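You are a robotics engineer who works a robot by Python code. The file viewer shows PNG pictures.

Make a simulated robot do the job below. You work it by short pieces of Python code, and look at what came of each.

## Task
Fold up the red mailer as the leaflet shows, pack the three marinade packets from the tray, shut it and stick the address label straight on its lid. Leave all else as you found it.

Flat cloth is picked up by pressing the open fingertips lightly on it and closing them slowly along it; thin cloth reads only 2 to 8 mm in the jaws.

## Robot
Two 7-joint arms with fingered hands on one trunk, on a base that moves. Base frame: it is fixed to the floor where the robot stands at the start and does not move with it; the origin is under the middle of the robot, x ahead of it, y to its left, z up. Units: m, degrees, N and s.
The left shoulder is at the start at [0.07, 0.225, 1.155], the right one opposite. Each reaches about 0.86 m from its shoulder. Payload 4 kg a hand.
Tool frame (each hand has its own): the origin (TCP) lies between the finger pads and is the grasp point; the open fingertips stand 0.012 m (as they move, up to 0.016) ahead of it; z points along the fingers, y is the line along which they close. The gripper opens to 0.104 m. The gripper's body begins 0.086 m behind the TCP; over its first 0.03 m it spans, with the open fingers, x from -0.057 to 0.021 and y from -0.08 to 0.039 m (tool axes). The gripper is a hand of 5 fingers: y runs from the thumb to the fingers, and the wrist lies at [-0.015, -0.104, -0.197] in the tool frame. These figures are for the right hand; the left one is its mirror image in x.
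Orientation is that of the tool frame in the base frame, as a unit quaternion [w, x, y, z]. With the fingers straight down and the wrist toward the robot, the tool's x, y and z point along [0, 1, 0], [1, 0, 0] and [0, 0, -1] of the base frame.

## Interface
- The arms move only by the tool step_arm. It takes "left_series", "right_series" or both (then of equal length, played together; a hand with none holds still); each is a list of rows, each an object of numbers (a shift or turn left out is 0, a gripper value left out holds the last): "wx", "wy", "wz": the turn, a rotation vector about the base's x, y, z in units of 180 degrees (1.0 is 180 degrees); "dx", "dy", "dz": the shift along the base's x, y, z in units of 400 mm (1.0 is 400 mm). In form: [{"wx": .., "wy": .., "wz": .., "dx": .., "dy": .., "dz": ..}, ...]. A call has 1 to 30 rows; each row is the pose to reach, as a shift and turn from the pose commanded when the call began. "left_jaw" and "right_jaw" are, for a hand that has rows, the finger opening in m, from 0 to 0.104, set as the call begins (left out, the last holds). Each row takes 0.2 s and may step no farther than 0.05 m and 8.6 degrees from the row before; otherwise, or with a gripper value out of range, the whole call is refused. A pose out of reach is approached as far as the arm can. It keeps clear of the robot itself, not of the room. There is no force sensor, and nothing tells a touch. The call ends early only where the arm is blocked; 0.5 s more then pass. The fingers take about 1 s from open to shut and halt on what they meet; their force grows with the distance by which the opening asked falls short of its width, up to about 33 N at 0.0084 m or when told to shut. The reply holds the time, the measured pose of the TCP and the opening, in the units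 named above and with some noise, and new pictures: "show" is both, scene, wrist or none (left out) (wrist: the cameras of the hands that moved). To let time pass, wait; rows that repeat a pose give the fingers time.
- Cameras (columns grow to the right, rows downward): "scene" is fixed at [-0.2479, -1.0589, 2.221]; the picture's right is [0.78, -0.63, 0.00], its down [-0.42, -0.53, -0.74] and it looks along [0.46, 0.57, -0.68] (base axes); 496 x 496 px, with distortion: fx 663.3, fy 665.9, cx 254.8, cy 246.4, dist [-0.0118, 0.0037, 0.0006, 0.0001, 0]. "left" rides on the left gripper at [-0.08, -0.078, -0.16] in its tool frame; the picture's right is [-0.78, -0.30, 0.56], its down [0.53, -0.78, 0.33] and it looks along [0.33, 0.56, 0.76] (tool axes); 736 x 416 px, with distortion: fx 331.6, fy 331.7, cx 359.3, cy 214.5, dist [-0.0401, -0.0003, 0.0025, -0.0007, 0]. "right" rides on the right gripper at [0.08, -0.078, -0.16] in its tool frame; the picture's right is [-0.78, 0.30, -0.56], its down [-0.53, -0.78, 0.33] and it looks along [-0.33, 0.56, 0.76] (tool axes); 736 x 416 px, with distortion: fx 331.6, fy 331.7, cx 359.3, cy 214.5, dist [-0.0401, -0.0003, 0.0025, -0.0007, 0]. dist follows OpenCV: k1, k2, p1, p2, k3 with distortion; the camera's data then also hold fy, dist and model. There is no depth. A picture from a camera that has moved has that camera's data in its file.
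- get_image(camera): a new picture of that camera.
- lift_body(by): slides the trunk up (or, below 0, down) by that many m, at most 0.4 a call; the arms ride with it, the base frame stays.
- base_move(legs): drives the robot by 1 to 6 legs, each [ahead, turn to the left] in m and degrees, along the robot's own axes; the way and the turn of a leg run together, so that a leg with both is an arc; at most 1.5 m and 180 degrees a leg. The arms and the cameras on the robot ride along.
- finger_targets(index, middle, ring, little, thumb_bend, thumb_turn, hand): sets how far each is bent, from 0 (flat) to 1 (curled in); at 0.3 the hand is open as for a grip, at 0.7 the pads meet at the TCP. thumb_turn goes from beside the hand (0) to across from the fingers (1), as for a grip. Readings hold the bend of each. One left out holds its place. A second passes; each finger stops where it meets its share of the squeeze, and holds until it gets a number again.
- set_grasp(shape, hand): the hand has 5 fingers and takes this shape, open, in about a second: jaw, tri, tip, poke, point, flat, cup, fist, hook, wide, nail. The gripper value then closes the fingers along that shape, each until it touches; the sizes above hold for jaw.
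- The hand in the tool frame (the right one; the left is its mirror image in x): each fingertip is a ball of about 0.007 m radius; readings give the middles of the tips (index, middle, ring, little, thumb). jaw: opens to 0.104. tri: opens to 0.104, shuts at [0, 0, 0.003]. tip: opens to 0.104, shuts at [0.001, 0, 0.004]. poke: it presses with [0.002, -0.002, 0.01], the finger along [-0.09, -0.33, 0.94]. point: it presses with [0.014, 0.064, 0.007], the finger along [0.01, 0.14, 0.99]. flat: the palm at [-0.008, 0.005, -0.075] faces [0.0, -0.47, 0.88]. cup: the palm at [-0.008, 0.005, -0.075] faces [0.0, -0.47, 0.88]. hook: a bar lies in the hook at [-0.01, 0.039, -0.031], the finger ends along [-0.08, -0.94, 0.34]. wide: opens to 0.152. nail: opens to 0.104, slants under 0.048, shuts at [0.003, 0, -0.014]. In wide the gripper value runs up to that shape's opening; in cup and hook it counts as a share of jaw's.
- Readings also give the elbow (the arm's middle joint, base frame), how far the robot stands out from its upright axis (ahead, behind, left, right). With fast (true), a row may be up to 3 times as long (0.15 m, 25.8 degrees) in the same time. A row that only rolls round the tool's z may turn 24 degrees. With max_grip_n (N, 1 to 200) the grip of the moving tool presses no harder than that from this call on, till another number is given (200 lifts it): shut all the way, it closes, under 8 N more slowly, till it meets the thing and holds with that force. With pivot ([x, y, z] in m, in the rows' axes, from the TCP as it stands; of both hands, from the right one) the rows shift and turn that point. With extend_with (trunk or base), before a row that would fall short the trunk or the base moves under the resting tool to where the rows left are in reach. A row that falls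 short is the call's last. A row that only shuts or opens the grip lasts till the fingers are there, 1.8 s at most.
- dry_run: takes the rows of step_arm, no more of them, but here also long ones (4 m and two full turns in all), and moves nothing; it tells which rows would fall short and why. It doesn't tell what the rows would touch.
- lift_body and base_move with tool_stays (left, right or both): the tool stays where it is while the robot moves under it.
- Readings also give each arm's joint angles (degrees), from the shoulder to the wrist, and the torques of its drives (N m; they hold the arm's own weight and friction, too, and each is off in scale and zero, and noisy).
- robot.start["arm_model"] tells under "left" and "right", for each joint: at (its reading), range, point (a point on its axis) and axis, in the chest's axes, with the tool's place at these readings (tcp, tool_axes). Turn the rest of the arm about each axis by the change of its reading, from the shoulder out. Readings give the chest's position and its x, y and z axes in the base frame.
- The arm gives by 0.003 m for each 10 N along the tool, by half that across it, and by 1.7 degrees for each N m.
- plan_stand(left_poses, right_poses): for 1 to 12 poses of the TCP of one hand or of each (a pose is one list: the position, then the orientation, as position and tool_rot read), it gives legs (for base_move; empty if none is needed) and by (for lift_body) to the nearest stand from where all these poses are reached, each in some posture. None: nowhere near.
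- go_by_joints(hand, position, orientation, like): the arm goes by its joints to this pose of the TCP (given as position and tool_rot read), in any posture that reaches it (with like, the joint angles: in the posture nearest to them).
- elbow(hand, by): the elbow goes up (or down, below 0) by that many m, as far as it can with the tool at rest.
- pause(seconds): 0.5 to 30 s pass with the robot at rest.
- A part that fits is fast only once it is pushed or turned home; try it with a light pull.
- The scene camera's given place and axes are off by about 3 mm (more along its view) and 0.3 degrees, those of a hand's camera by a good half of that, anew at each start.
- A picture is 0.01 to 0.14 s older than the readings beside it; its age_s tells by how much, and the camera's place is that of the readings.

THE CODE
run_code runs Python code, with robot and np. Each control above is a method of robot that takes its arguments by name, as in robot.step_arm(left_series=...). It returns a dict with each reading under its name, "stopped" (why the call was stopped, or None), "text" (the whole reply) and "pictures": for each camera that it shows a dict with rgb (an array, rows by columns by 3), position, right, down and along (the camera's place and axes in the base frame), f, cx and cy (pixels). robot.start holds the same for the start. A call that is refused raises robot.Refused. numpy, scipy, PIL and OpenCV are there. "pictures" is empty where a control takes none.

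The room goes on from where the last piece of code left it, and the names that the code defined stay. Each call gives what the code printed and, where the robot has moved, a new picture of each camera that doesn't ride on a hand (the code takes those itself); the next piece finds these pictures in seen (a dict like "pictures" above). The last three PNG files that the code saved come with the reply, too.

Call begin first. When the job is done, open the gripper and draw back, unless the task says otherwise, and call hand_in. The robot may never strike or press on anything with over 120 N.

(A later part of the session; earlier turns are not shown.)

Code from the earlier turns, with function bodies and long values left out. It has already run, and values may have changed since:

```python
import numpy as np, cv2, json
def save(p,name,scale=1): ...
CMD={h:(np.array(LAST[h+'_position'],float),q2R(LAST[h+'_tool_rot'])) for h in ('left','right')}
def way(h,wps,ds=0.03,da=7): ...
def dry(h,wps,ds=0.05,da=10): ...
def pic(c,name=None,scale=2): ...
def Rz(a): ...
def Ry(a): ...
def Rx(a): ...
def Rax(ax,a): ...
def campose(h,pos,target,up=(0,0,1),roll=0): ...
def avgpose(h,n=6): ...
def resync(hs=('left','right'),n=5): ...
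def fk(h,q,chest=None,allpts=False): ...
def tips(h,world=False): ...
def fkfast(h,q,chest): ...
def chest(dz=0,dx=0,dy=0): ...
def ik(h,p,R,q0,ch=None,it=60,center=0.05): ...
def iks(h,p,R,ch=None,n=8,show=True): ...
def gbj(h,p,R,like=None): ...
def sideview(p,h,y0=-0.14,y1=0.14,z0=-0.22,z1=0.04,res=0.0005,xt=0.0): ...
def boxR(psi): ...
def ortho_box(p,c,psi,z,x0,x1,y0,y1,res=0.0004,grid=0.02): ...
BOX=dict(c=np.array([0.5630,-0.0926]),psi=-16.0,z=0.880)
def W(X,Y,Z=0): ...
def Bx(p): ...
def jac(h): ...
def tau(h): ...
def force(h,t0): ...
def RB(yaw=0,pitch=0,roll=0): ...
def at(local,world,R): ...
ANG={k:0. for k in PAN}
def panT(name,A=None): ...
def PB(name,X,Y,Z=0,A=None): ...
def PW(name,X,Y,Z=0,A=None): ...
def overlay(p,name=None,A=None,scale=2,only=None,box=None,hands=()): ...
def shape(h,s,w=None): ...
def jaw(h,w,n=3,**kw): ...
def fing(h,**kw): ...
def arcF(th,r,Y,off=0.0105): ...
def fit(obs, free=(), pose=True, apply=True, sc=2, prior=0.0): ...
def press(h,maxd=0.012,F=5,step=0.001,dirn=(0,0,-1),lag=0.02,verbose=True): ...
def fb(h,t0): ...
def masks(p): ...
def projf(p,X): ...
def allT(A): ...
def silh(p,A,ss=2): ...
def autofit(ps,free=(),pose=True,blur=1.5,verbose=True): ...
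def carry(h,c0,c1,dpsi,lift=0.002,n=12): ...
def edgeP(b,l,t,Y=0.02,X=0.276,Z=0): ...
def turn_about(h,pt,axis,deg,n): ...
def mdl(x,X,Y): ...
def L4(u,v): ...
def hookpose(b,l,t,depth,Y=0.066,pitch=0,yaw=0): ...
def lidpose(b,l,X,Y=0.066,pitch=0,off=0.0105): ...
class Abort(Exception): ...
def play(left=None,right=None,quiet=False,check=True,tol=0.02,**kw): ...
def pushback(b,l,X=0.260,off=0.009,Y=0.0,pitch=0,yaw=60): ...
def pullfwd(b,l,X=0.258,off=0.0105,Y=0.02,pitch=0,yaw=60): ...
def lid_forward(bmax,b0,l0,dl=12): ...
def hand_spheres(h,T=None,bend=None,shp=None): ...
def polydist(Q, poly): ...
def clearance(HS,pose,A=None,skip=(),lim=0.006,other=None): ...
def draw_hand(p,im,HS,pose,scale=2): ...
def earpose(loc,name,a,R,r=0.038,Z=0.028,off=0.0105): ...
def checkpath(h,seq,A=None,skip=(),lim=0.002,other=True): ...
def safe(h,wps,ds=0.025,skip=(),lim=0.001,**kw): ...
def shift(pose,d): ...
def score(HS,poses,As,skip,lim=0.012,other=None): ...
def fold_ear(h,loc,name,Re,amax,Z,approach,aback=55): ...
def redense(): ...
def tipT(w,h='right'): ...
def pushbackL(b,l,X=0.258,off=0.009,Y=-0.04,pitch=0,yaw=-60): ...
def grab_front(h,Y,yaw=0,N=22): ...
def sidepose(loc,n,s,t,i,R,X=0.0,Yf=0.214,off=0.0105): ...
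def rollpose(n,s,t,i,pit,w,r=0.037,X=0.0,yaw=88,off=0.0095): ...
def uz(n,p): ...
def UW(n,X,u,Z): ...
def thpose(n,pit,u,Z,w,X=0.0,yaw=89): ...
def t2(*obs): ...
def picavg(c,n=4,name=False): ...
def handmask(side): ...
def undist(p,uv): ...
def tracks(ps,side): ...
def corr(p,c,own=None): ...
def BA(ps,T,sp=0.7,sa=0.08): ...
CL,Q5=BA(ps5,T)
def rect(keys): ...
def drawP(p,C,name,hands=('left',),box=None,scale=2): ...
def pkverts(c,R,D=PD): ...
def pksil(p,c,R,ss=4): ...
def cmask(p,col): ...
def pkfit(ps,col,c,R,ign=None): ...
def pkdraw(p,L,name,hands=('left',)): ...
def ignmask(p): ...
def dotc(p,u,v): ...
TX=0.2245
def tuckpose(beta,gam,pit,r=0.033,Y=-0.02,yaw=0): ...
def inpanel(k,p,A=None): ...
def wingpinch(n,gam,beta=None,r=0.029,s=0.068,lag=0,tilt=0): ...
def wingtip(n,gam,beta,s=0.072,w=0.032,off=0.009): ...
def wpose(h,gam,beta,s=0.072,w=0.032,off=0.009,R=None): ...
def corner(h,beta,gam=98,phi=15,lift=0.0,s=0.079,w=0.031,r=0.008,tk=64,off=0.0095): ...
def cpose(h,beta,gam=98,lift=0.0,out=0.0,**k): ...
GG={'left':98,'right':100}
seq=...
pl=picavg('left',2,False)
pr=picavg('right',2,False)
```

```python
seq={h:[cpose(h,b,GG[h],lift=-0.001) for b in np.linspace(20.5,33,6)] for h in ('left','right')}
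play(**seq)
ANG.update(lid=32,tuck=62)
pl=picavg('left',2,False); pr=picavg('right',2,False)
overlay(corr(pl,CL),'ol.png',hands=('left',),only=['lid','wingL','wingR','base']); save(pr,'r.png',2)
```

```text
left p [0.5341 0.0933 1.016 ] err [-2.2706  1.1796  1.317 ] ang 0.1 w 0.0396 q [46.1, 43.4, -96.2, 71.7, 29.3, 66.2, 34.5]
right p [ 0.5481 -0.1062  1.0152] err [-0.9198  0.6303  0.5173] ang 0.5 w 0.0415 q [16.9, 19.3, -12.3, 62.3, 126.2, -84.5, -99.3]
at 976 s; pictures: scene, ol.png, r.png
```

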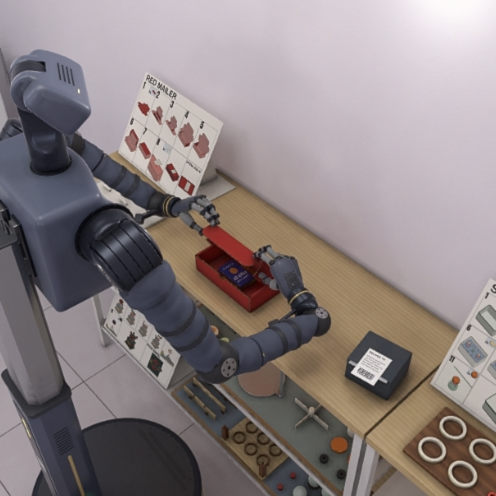

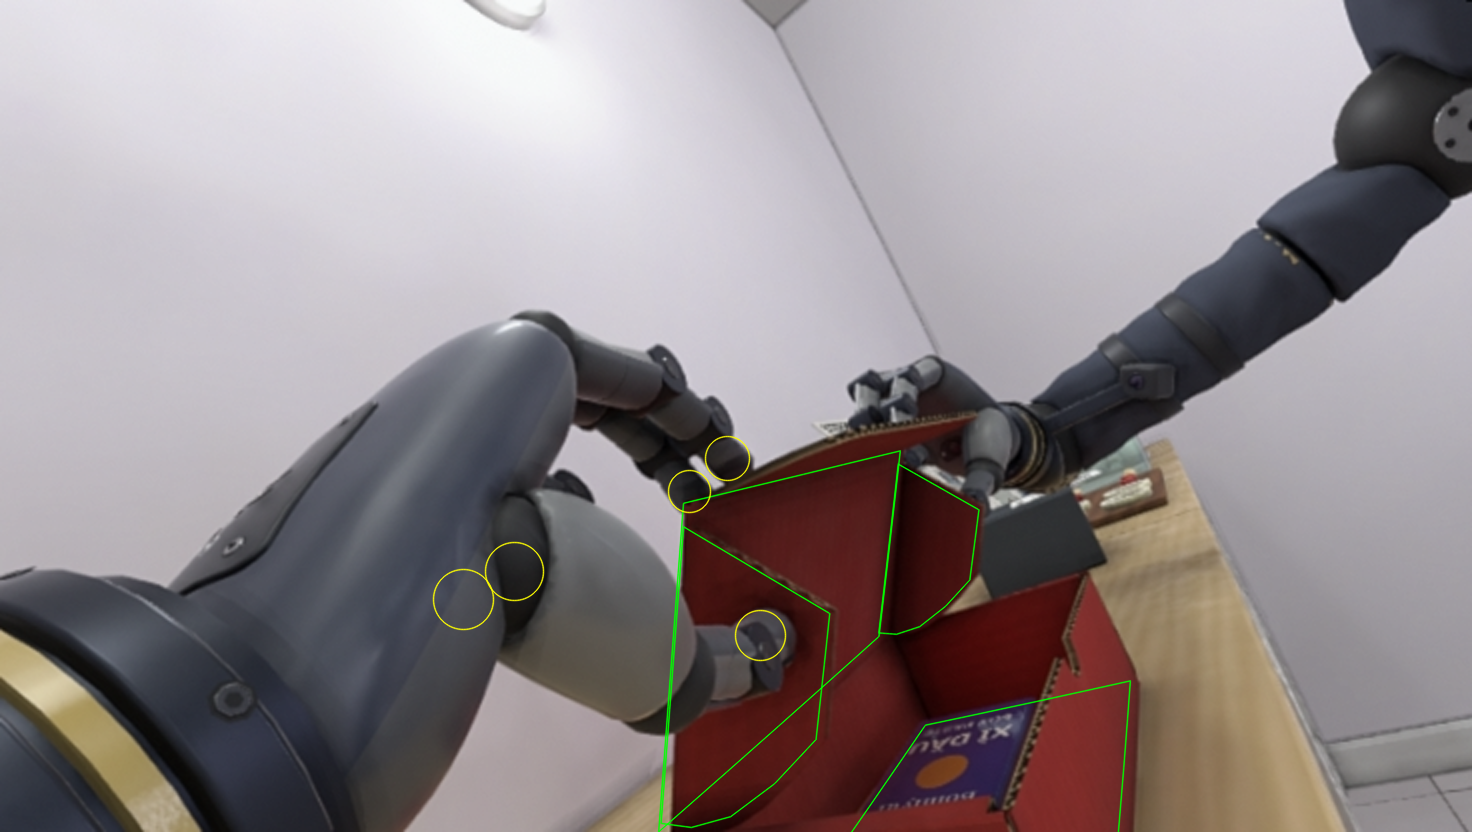

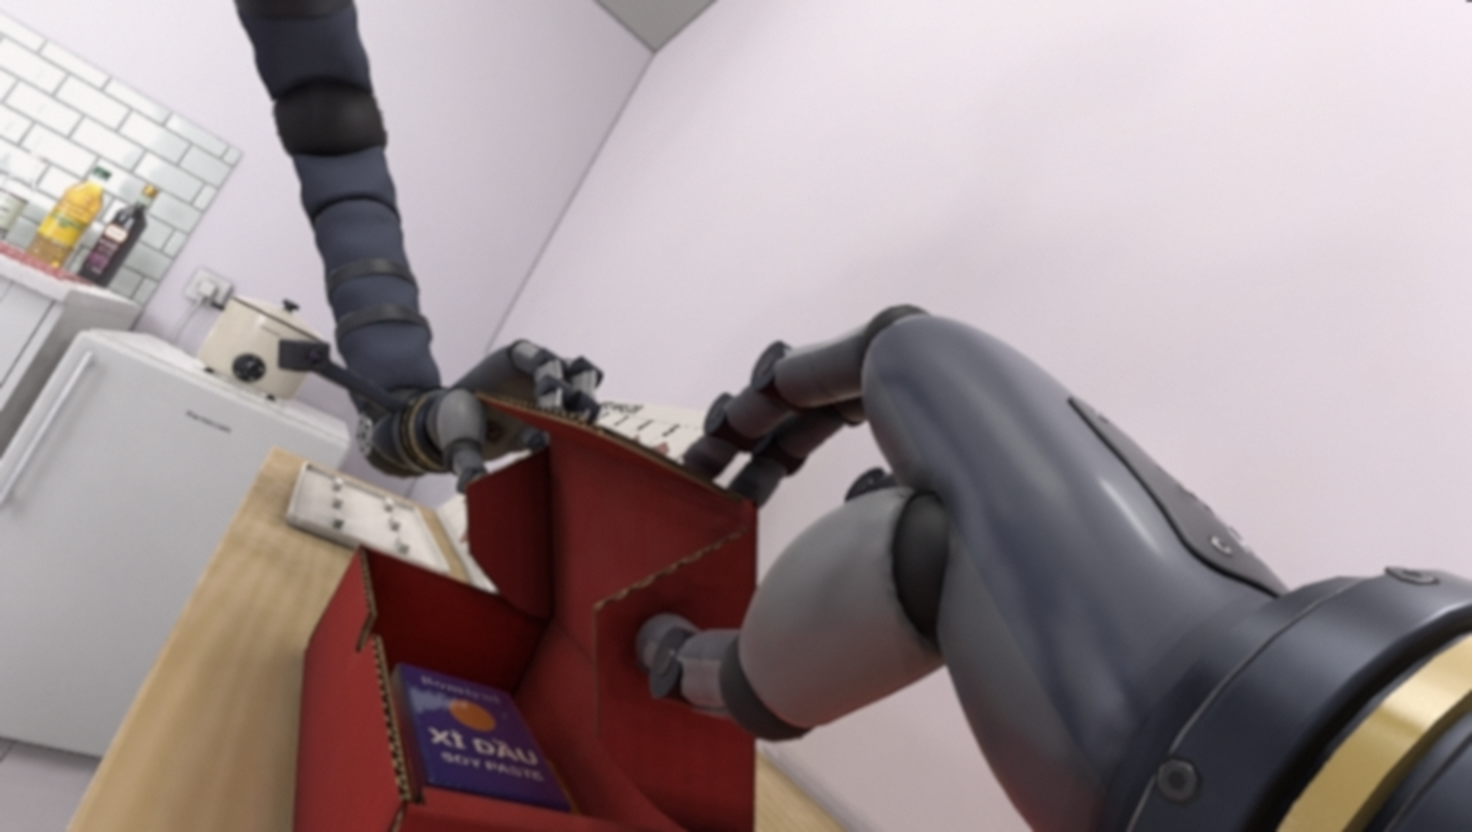

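```python
bs=np.linspace(35.5,54,8)
seq={h:[cpose(h,b,GG[h],lift=-0.001) for b in bs] for h in ('left','right')}
for h in seq:
    print(h,checkpath(h,seq[h],[dict(lid=b) for b in bs],lim=0.02,other=False,skip=[('*','lid'),('*','tuck'),('*','wingL'),('*','wingR')]))
play(**seq)
ANG.update(lid=53,tuck=62)
pl=picavg('left',2,False); pr=picavg('right',2,False)
save(pl,'l.png',2); save(pr,'r.png',2)
```

```text
left {('thumb_d', 'TL'): (10.5, 7), ('thumb_d', 'SL'): (13.8, 7), ('thumb_d', 'IL'): (13.0, 7), ('thumb_d', 'eFL'): (17.8, 7)}
right {('thumb_d', 'TR'): (10.3, 7), ('thumb_d', 'SR'): (14.2, 7), ('thumb_d', 'IR'): (12.7, 7), ('thumb_d', 'eFR'): (17.9, 7)}
left p [0.5148 0.0901 0.9868] err [0.2115 0.1128 0.2755] ang 0.2 w 0.0395 q [45.9, 37.2, -98.0, 59.6, 19.3, 79.0, 24.0]
right p [ 0.5276 -0.1066  0.9874] err [0.4321 1.2103 1.2148] ang 0.5 w 0.0414 q [21.5, 17.5, -14.2, 51.1, 122.7, -98.2, -120.2]
at 978 s; pictures: scene, l.png, r.png
```

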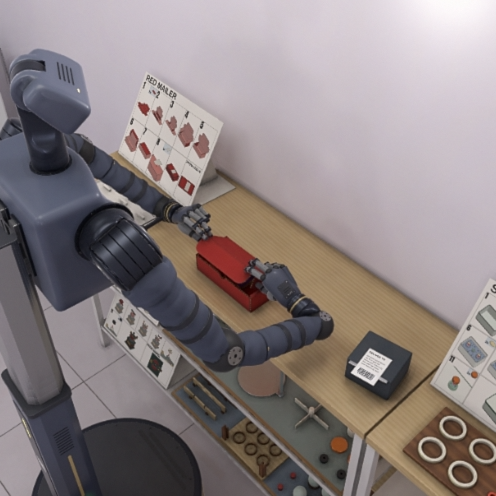

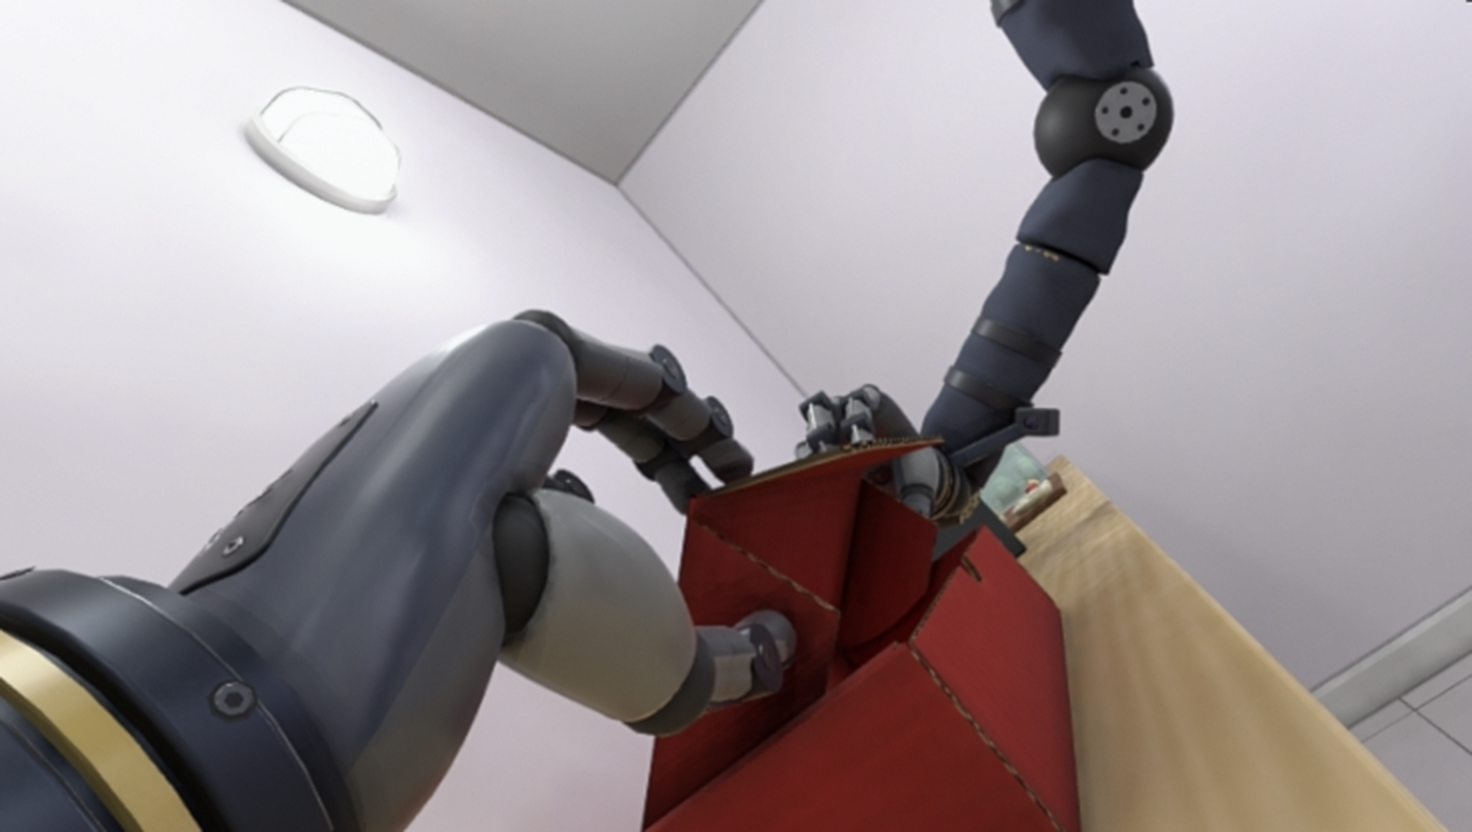

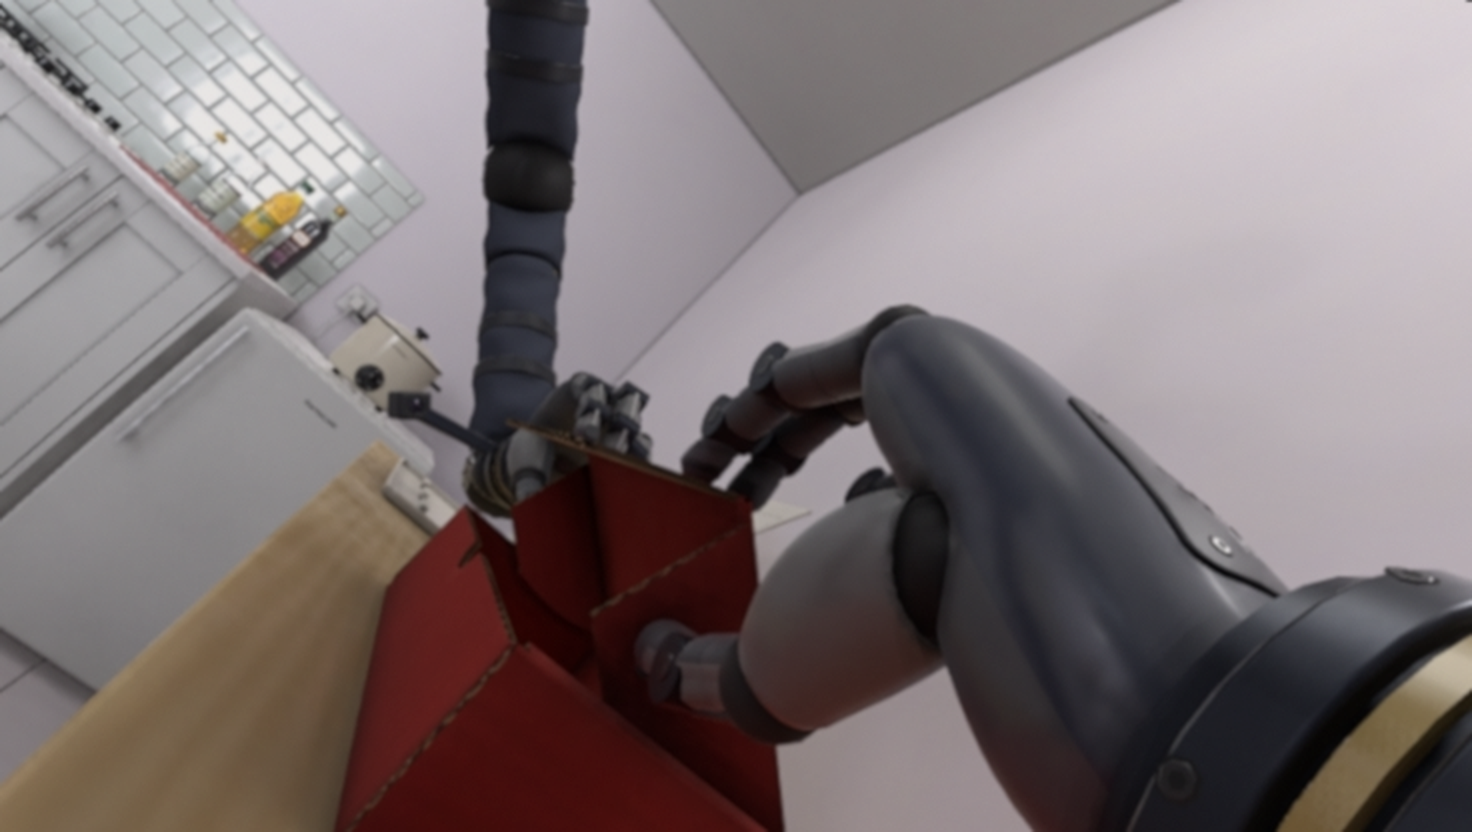

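```python
seq={h:[cpose(h,54,GG[h],lift=-0.001,out=o) for o in (0.003,0.006)] for h in ('left','right')}
play(**seq)
h='right'
a=cpose(h,54,GG[h],lift=0.008,out=0.012); b=(a[0]+[0,-0.05,0.03],a[1])
play(right=way(h,[a],0.004)); play(right=way(h,[b],0.02))
ANG.update(wingL=90,wingR=88)
c=(W(-0.03,-0.17,0.17),RB(35,25))
print(checkpath(h,way(h,[c],0.006,3),lim=0.02)); print(dry(h,[c,(W(-0.035,0,0.16),RB(0,5))])[:300])
pr=pic('right','r.png'); pl=pic('left','l.png')
```

```text
left p [0.5153 0.0963 0.988 ] err [1.1196 0.3266 1.4755] ang 0.0 w 0.0394 q [45.9, 37.8, -98.0, 59.6, 19.2, 79.5, 24.2]
right p [ 0.5281 -0.1114  0.9868] err [0.524  2.3964 0.6148] ang 0.4 w 0.0413 q [21.7, 17.9, -14.0, 50.5, 122.8, -98.9, -120.4]
right p [ 0.5187 -0.1191  0.9902] err [-2.0198  1.1777 -1.2753] ang 0.5 w 0.041 q [19.6, 19.1, -13.1, 53.9, 123.4, -98.6, -119.0]
right p [ 0.5206 -0.1702  1.0211] err [-0.1198  0.0777 -0.3753] ang 0.5 w 0.0415 q [19.4, 24.7, -11.2, 57.2, 127.5, -101.3, -114.7]
{('wrist', 'printer'): (18.5, 0)}
every row is in reach
right fingertips at the last pose, as now bent (base frame): [[0.543, 0.001, 1.041], [0.545, -0.017, 1.041], [0.506, -0.035, 1.098], [0.506, -0.046, 1.104], [0.489, -0.012, 1.037]]
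at 981 s; pictures: scene, r.png, l.png
```

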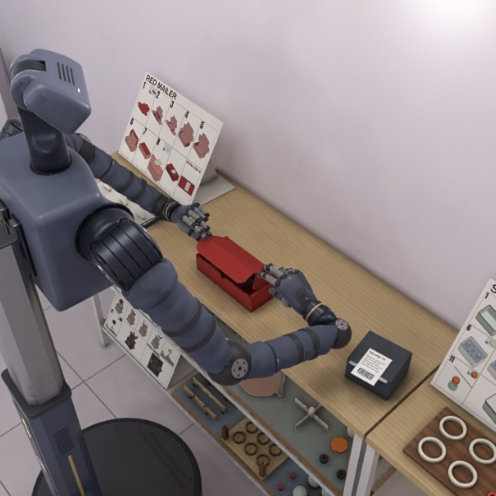

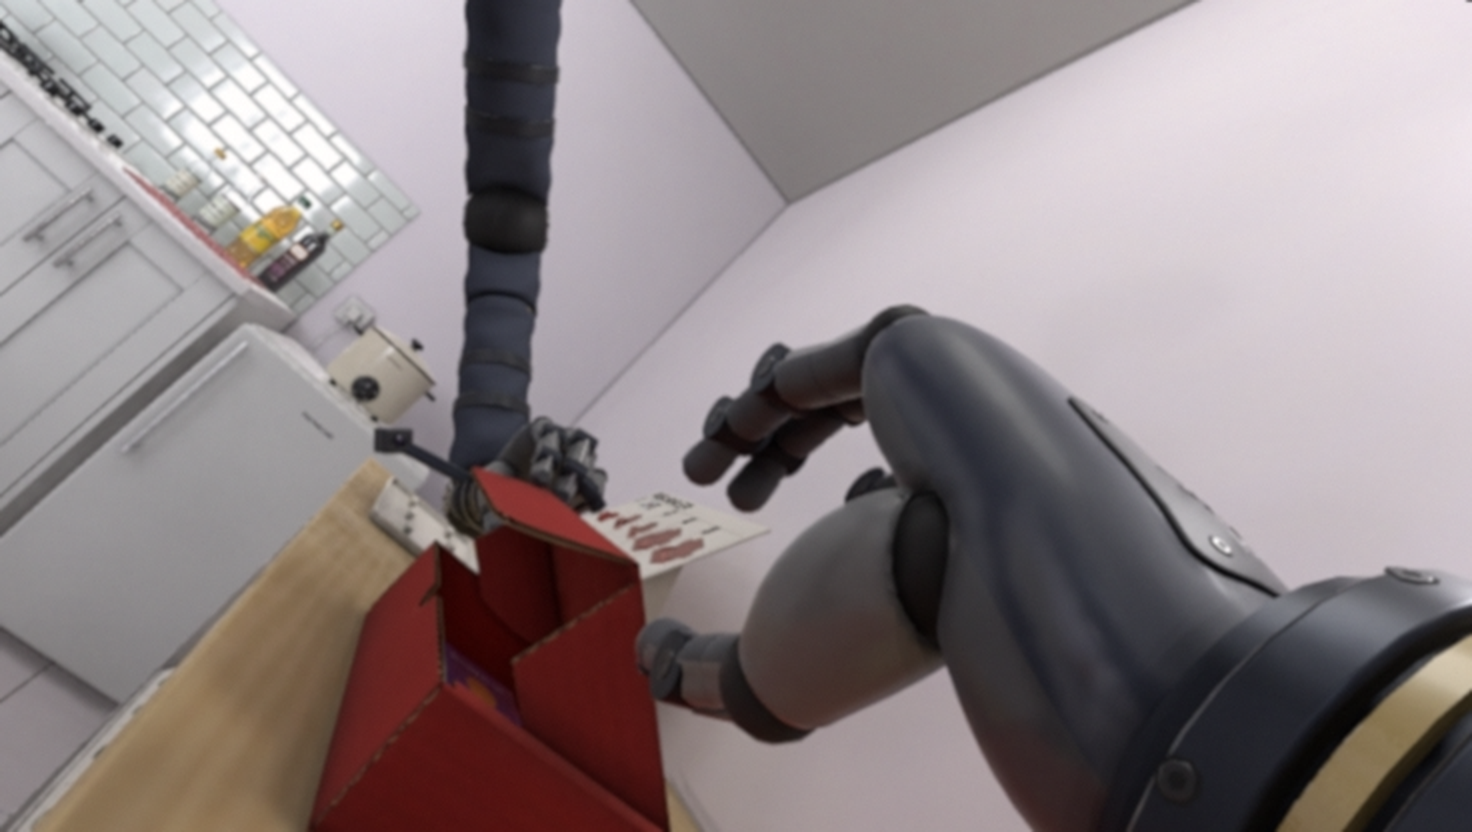

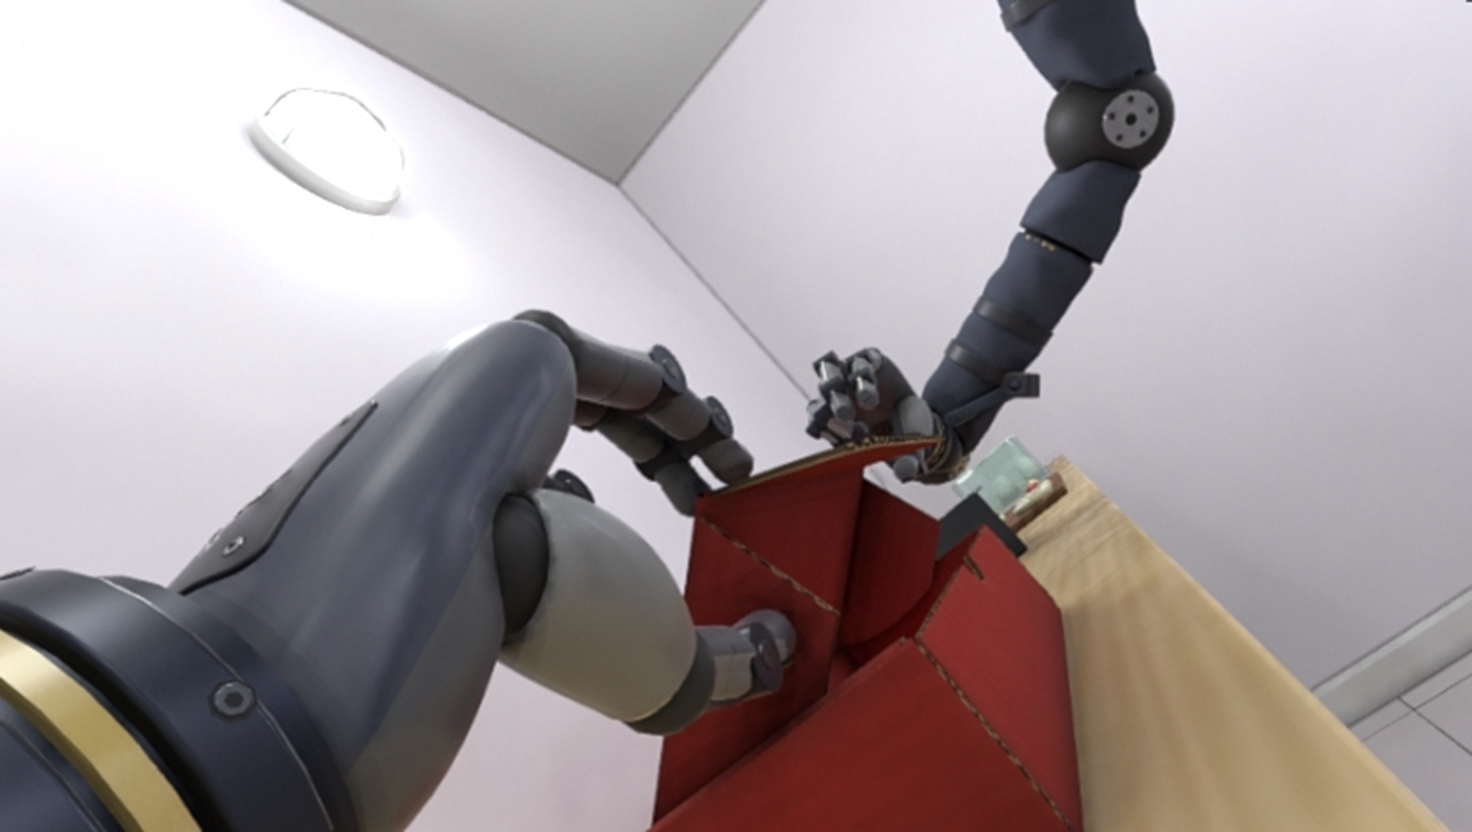

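```python
h='right'
safe(h,[(CMD[h][0]+[-0.01,0.0,0.04],CMD[h][1]),c])
pr=picavg('right',2,False); pl=picavg('left',2,False)
autofit([pr],['lid','tuck'])
overlay(pr,'or.png',hands=('right',),only=['lid','tuck','wingR','F','SR','base']); overlay(corr(pl,CL),'ol.png',hands=('left',),only=['lid','tuck','wingL','F','SL','base'])
```

```text
right p [ 0.534  -0.1801  1.0531] err [1.5432 0.3809 0.6   ] ang 0.4 w 0.0415 q [-4.4, 42.0, -11.9, 122.2, 52.0, -41.3, -12.6]
c [ 0.5502 -0.0097] psi 3.5 {'lid': 52.3, 'tuck': 57.7} rms 0.029
at 984 s; pictures: scene, or.png, ol.png
```

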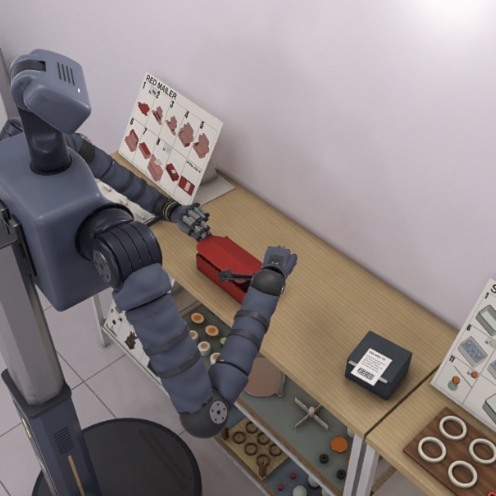

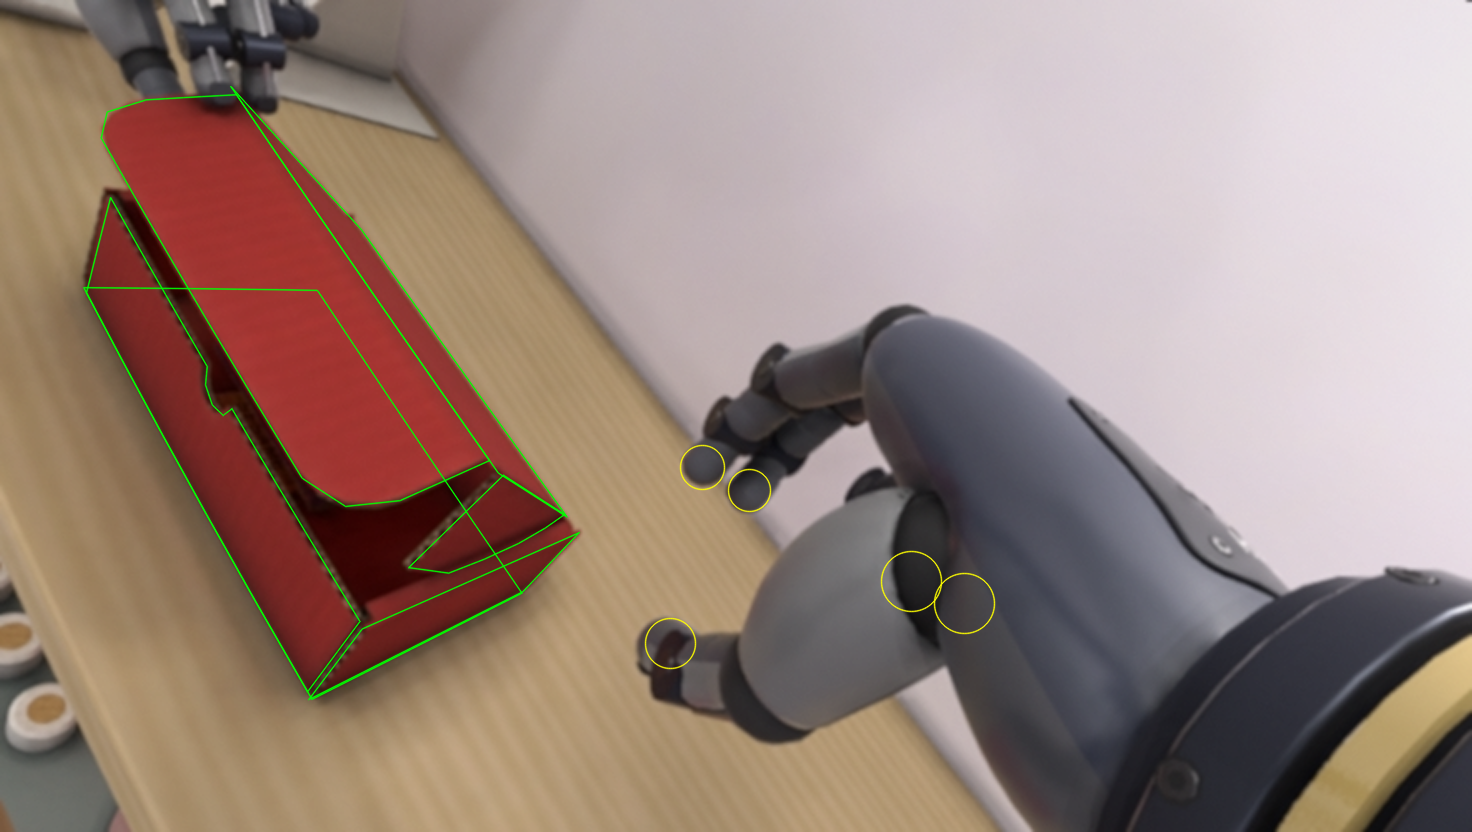

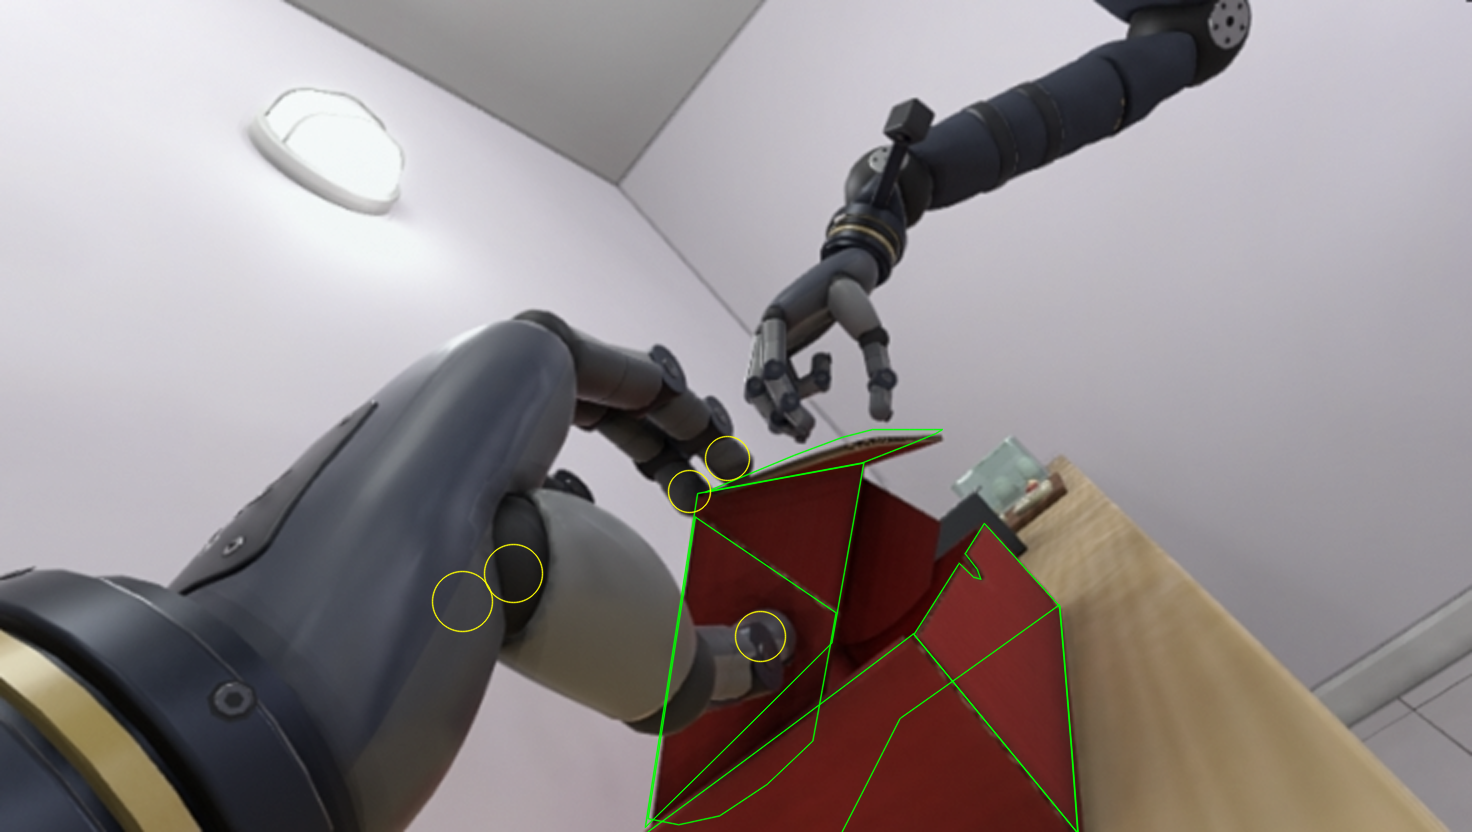

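```python
ANG.update(lid=53,tuck=59); BOX['psi']=3.7
jaw('right',0.032); TR_=np.array(tips('right')); print(np.round(TR_,4).tolist())
def front(beta,gam,r=0.031,Y=0.0,offt=0.0105,offf=0.009):
    A=dict(lid=beta,tuck=gam); tt=TR_[4]; tf=(TR_[0]+TR_[1])/2; d=np.linalg.norm((tf-tt)[1:])
    T=PB('tuck',TX+r,Y,-offt,A); H=PB('lid',0.1145,Y,-offf,A); e=PB('lid',1.1145,Y,-offf,A)-H
    v=T-H; s=v@e-np.sqrt(d*d-(v@v-(v@e)**2)); F=H+s*e
    pit=np.degrees(np.arctan2(F[2]-T[2],F[0]-T[0]))+np.degrees(np.arctan2((tf-tt)[2],(tf-tt)[1]))
    return at(tt,W(*T),RB(0,pit)),s,pit
path=[(53,58),(53,70),(54,85),(55,97),(56,107),(60,107),(64,107),(68,106)]
for b,g in path:
    ps_,s,pit=front(b,g); A=dict(lid=b,tuck=g)
    print(b,g,'s %.3f pit %.0f'%(s,pit),'tip',np.round(PB('tuck',0.276,0,-0.0015,A),4)[[0,2]],clearance(hand_spheres('right'),ps_,A,lim=0.006))
p0=front(53,58)[0]
print(dry('right',[(W(-0.035,-0.05,0.165),RB(5,8)),(p0[0]+[0,0,0.02],p0[1])]+[front(*x)[0] for x in path])[:200])
print(checkpath('right',way('right',[(W(-0.035,-0.05,0.165),RB(5,8)),(p0[0]+[0,0,0.02],p0[1]),p0],0.006,3),lim=0.02))
```

```text
[[0.0086, 0.0228, 0.0038], [-0.0085, 0.0229, 0.0046], [-0.0253, -0.0069, -0.0547], [-0.0364, -0.0083, -0.0615], [0.0, -0.024, 0.0036]]
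53 58 s 0.099 pit 3 tip [-0.0795  0.1066] {('index_d', 'lid'): -2.1, ('middle_d', 'lid'): -2.7, ('thumb_d', 'tuck'): -2.0}
53 70 s 0.099 pit 11 tip [-0.0749  0.0969] {('index_d', 'lid'): -2.1, ('middle_d', 'lid'): -2.6, ('thumb_d', 'tuck'): -2.0}
54 85 s 0.097 pit 21 tip [-0.0669  0.0843] {('index_d', 'lid'): -2.0, ('middle_d', 'lid'): -2.4, ('thumb_d', 'tuck'): -2.0}
55 97 s 0.094 pit 27 tip [-0.0586  0.0758] {('index_d', 'lid'): -1.9, ('middle_d', 'lid'): -2.3, ('thumb_d', 'tuck'): -1.9}
56 107 s 0.090 pit 30 tip [-0.0507  0.0702] {('index_d', 'lid'): -1.9, ('middle_d', 'lid'): -2.3, ('thumb_d', 'tuck'): -1.8}
60 107 s 0.090 pit 34 tip [-0.0513  0.0627] {('index_d', 'lid'): -1.9, ('middle_d', 'lid'): -2.3, ('thumb_d', 'tuck'): -1.8}
64 107 s 0.090 pit 38 tip [-0.0514  0.0551] {('index_d', 'lid'): -1.9, ('middle_d', 'lid'): -2.3, ('thumb_d', 'tuck'): -1.8}
68 106 s 0.090 pit 42 tip [-0.0519  0.0476] {('index_d', 'lid'): -1.9, ('middle_d', 'lid'): -2.3, ('thumb_d', 'tuck'): -1.8}
every row is in reach
right fingertips at the last pose, as now bent (base frame): [[0.527, -0.001, 0.983], [0.528, -0.019, 0.983], [0.468, -0.039, 1.007], [0.464, -0.05, 1.011], [0.492, -0.012, 0.952
{('middle_d', 'lid'): (-2.7, 32), ('index_d', 'lid'): (-2.1, 32), ('index_d', 'tuck'): (6.4, 32), ('thumb_d', 'tuck'): (-1.5, 32), ('middle_d', 'tuck'): (6.4, 32), ('middle_m', 'lid'): (15.9, 32), ('index_m', 'lid'): (16.0, 32), ('index_m', 'tuck'): (18.4, 32), ('middle_m', 'tuck'): (19.0, 32)}
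at 985 s; pictures: scene
```

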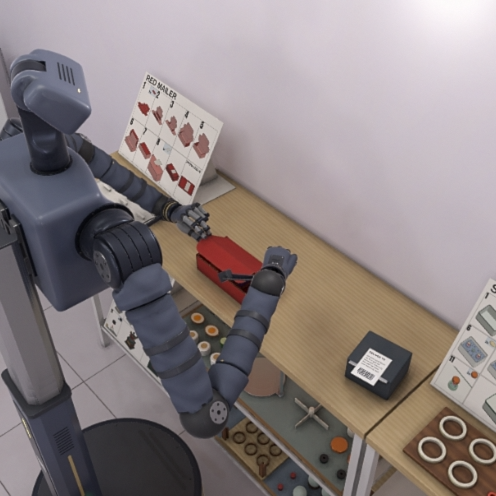

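```python
h='right'
p0=front(53,60,offf=0.010)[0]
play(right=way(h,[(W(-0.035,-0.05,0.165),RB(5,8)),(p0[0]+[0,0,0.015],p0[1])],0.025))
play(right=way(h,[p0],0.004))
pr=picavg('right',2,False); pl=picavg('left',2,False)
overlay(pr,'or.png',hands=('right',),only=['lid','tuck','wingR','F','SR','base']); overlay(corr(pl,CL),'ol.png',hands=('left','right'),only=['lid','tuck','wingL','F','SL','base'])
```

```text
right p [ 0.5116 -0.0091  1.0263] err [1.2888 3.1842 1.4018] ang 0.3 w 0.032 q [13.7, 7.2, -46.7, 117.7, -15.0, -90.3, 41.5]
right p [ 0.5098 -0.0105  1.012 ] err [-0.5112  1.7842  2.1018] ang 0.3 w 0.032 q [14.8, 10.2, -49.6, 116.6, -13.7, -88.7, 45.6]
at 989 s; pictures: scene, or.png, ol.png
```

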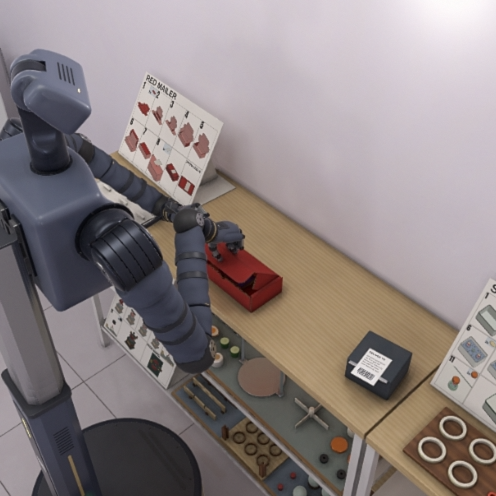

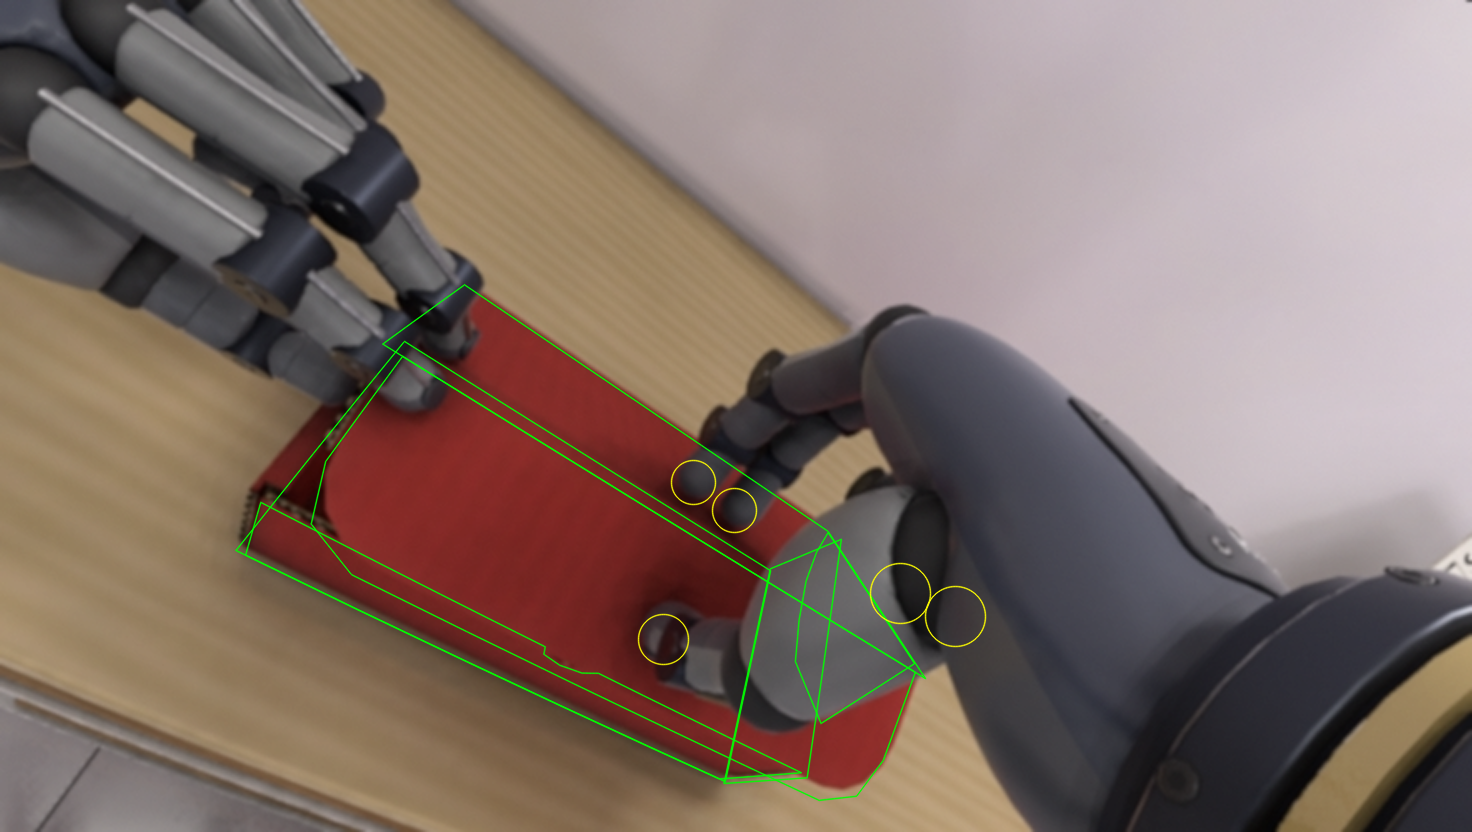

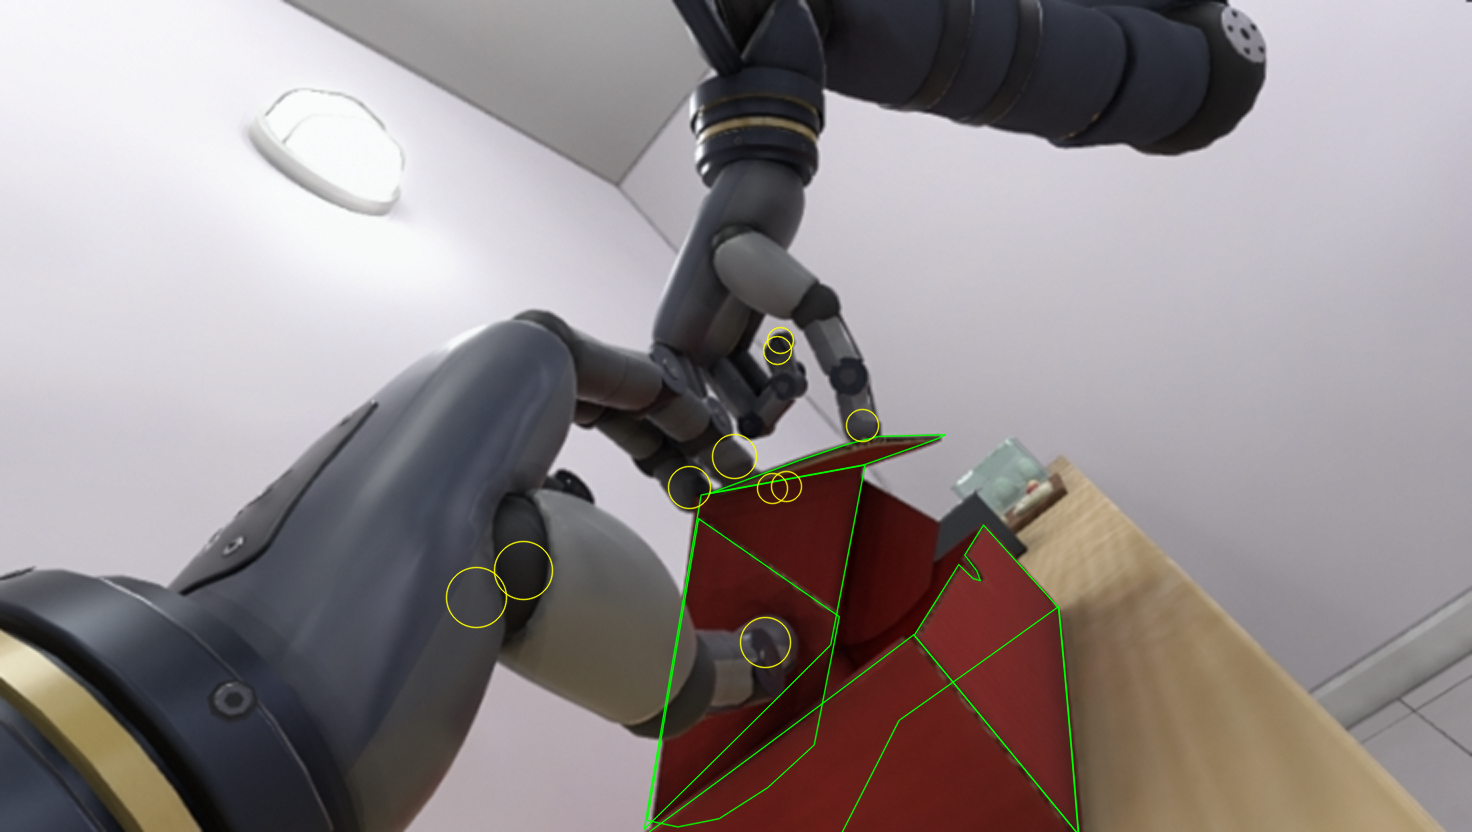

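```python
h='left'
a=cpose(h,54,GG[h],lift=0.008,out=0.014); b=(a[0]+[0,0.04,0.04],a[1])
play(left=way(h,[a],0.004)); play(left=way(h,[b],0.02))
c=(W(0.02,0.19,0.17),RB(-75,25))
print(checkpath(h,way(h,[c],0.006,3),lim=0.02))
safe(h,[c])
shape(h,'tip',0.075); TF=np.array(tips(h)); print(np.round(TF,4).tolist())
pl=picavg('left',2,False); autofit([corr(pl,CL)],['lid','tuck'])
overlay(corr(pl,CL),'ol.png',hands=('left','right'),only=['lid','tuck','wingL','F','SL','base'])
```

```text
left p [0.5038 0.1014 0.993 ] err [-2.3781 -1.3459  1.1854] ang 0.2 w 0.0412 q [45.8, 40.1, -98.1, 62.7, 18.6, 79.0, 23.8]
left p [0.5041 0.1424 1.032 ] err [-2.0781 -0.3459  0.1854] ang 0.1 w 0.0416 q [50.0, 48.3, -99.2, 70.2, 19.1, 79.3, 26.3]
{}
left p [0.5568 0.1798 1.0535] err [-1.1358 -1.3924  1.    ] ang 0.2 w 0.0414 q [86.0, 60.6, -120.8, 98.1, -4.4, 27.1, 70.6]
[[0.0002, 0.0437, 0.0047], [0.0093, -0.0033, -0.0472], [0.0244, -0.0072, -0.0549], [0.0357, -0.0083, -0.0612], [0.0, -0.0463, 0.0028]]
c [ 0.5489 -0.0056] psi 3.5 {'lid': 49.9, 'tuck': 62.7} rms 0.021
at 995 s; pictures: scene, ol.png
```

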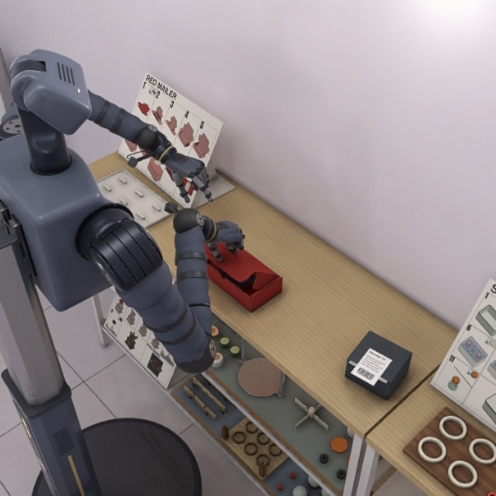

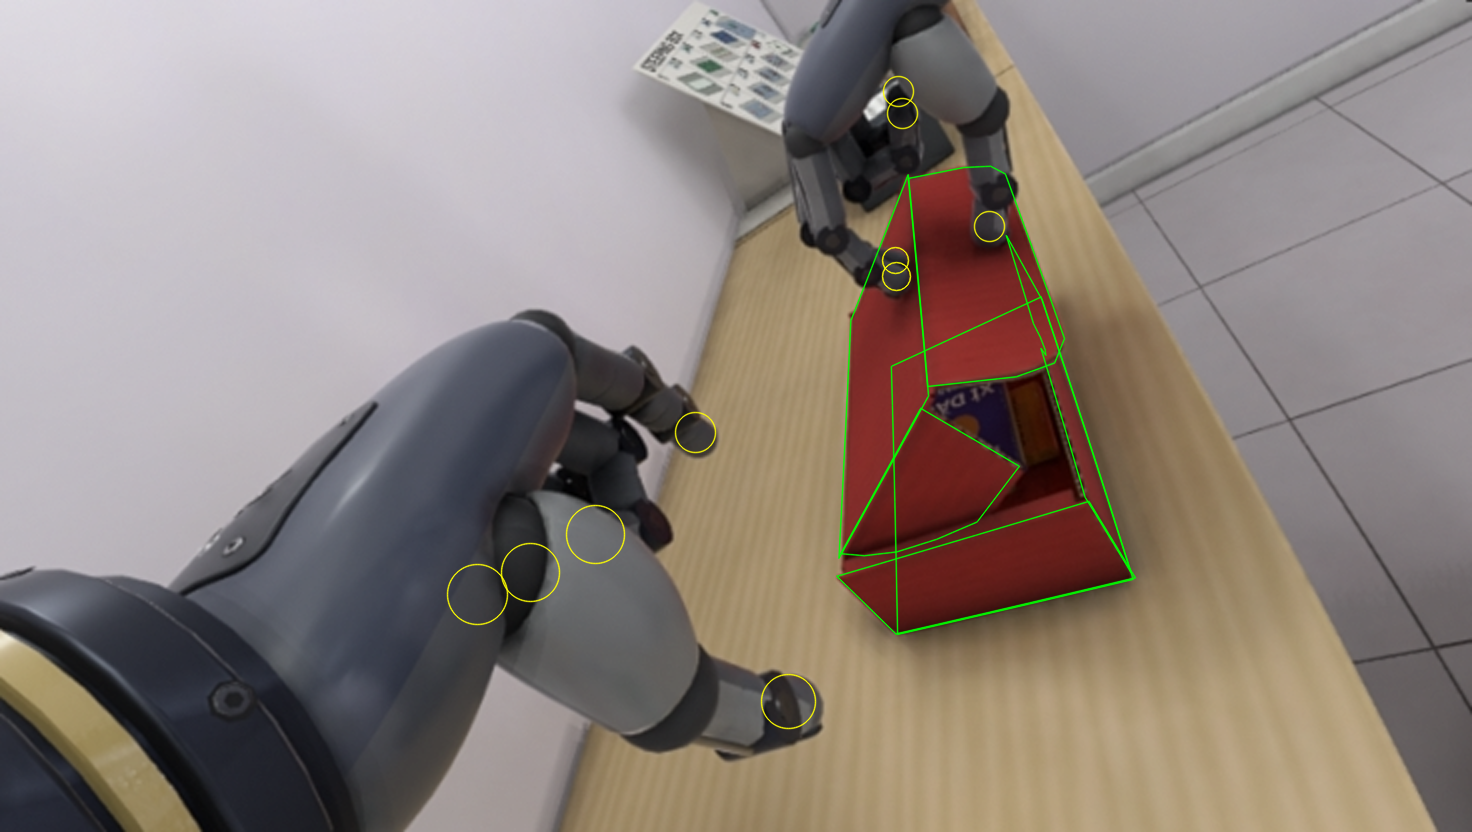

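```python
BOX['c']=np.array([0.5498,-0.0080]); BOX['psi']=3.6; ANG.update(lid=51,tuck=62)
h='left'; Rf=RB(-90,5,-12); mid=(TF[0]+TF[4])/2
fz=lambda X,Z,Y=0.012: at(mid,W(X,Y,Z),Rf)
wps=[fz(0.10,0.14,0.12),fz(0.095,0.075,0.03),fz(0.08,0.036),fz(0.0685,0.036)]
print(checkpath(h,way(h,wps,0.006,3),lim=0.025)); print(dry(h,wps)[:200])
```

```text
{('wrist', 'leaflet'): (-12.0, 7), ('thumb_d', 'B'): (0.8, 47), ('thumb_d', 'lid'): (6.5, 47), ('index_d', 'B'): (1.5, 47), ('index_d', 'lid'): (6.4, 47), ('index_m', 'B'): (4.6, 47), ('thumb_m', 'B'): (4.6, 47), ('index_m', 'lid'): (5.9, 47), ('thumb_m', 'lid'): (6.0, 47), ('index_p', 'B'): (20.4, 47), ('index_p', 'lid'): (19.0, 47), ('middle_p', 'B'): (20.8, 47), ('middle_m', 'B'): (21.3, 47), ('middle_d', 'B'): (22.0, 47), ('middle_p', 'lid'): (20.8, 47), ('thumb_p', 'lid'): (23.7, 47), ('middle_m', 'lid'): (21.3, 47), ('middle_d', 'lid'): (22.0, 47)}
every row is in reach
left fingertips at the last pose, as now bent (base frame): [[0.619, -0.037, 0.922], [0.635, 0.016, 0.966], [0.652, 0.021, 0.971], [0.664, 0.023, 0.974], [0.614, 0.052, 0.916]]
at 995 s; pictures: scene
```

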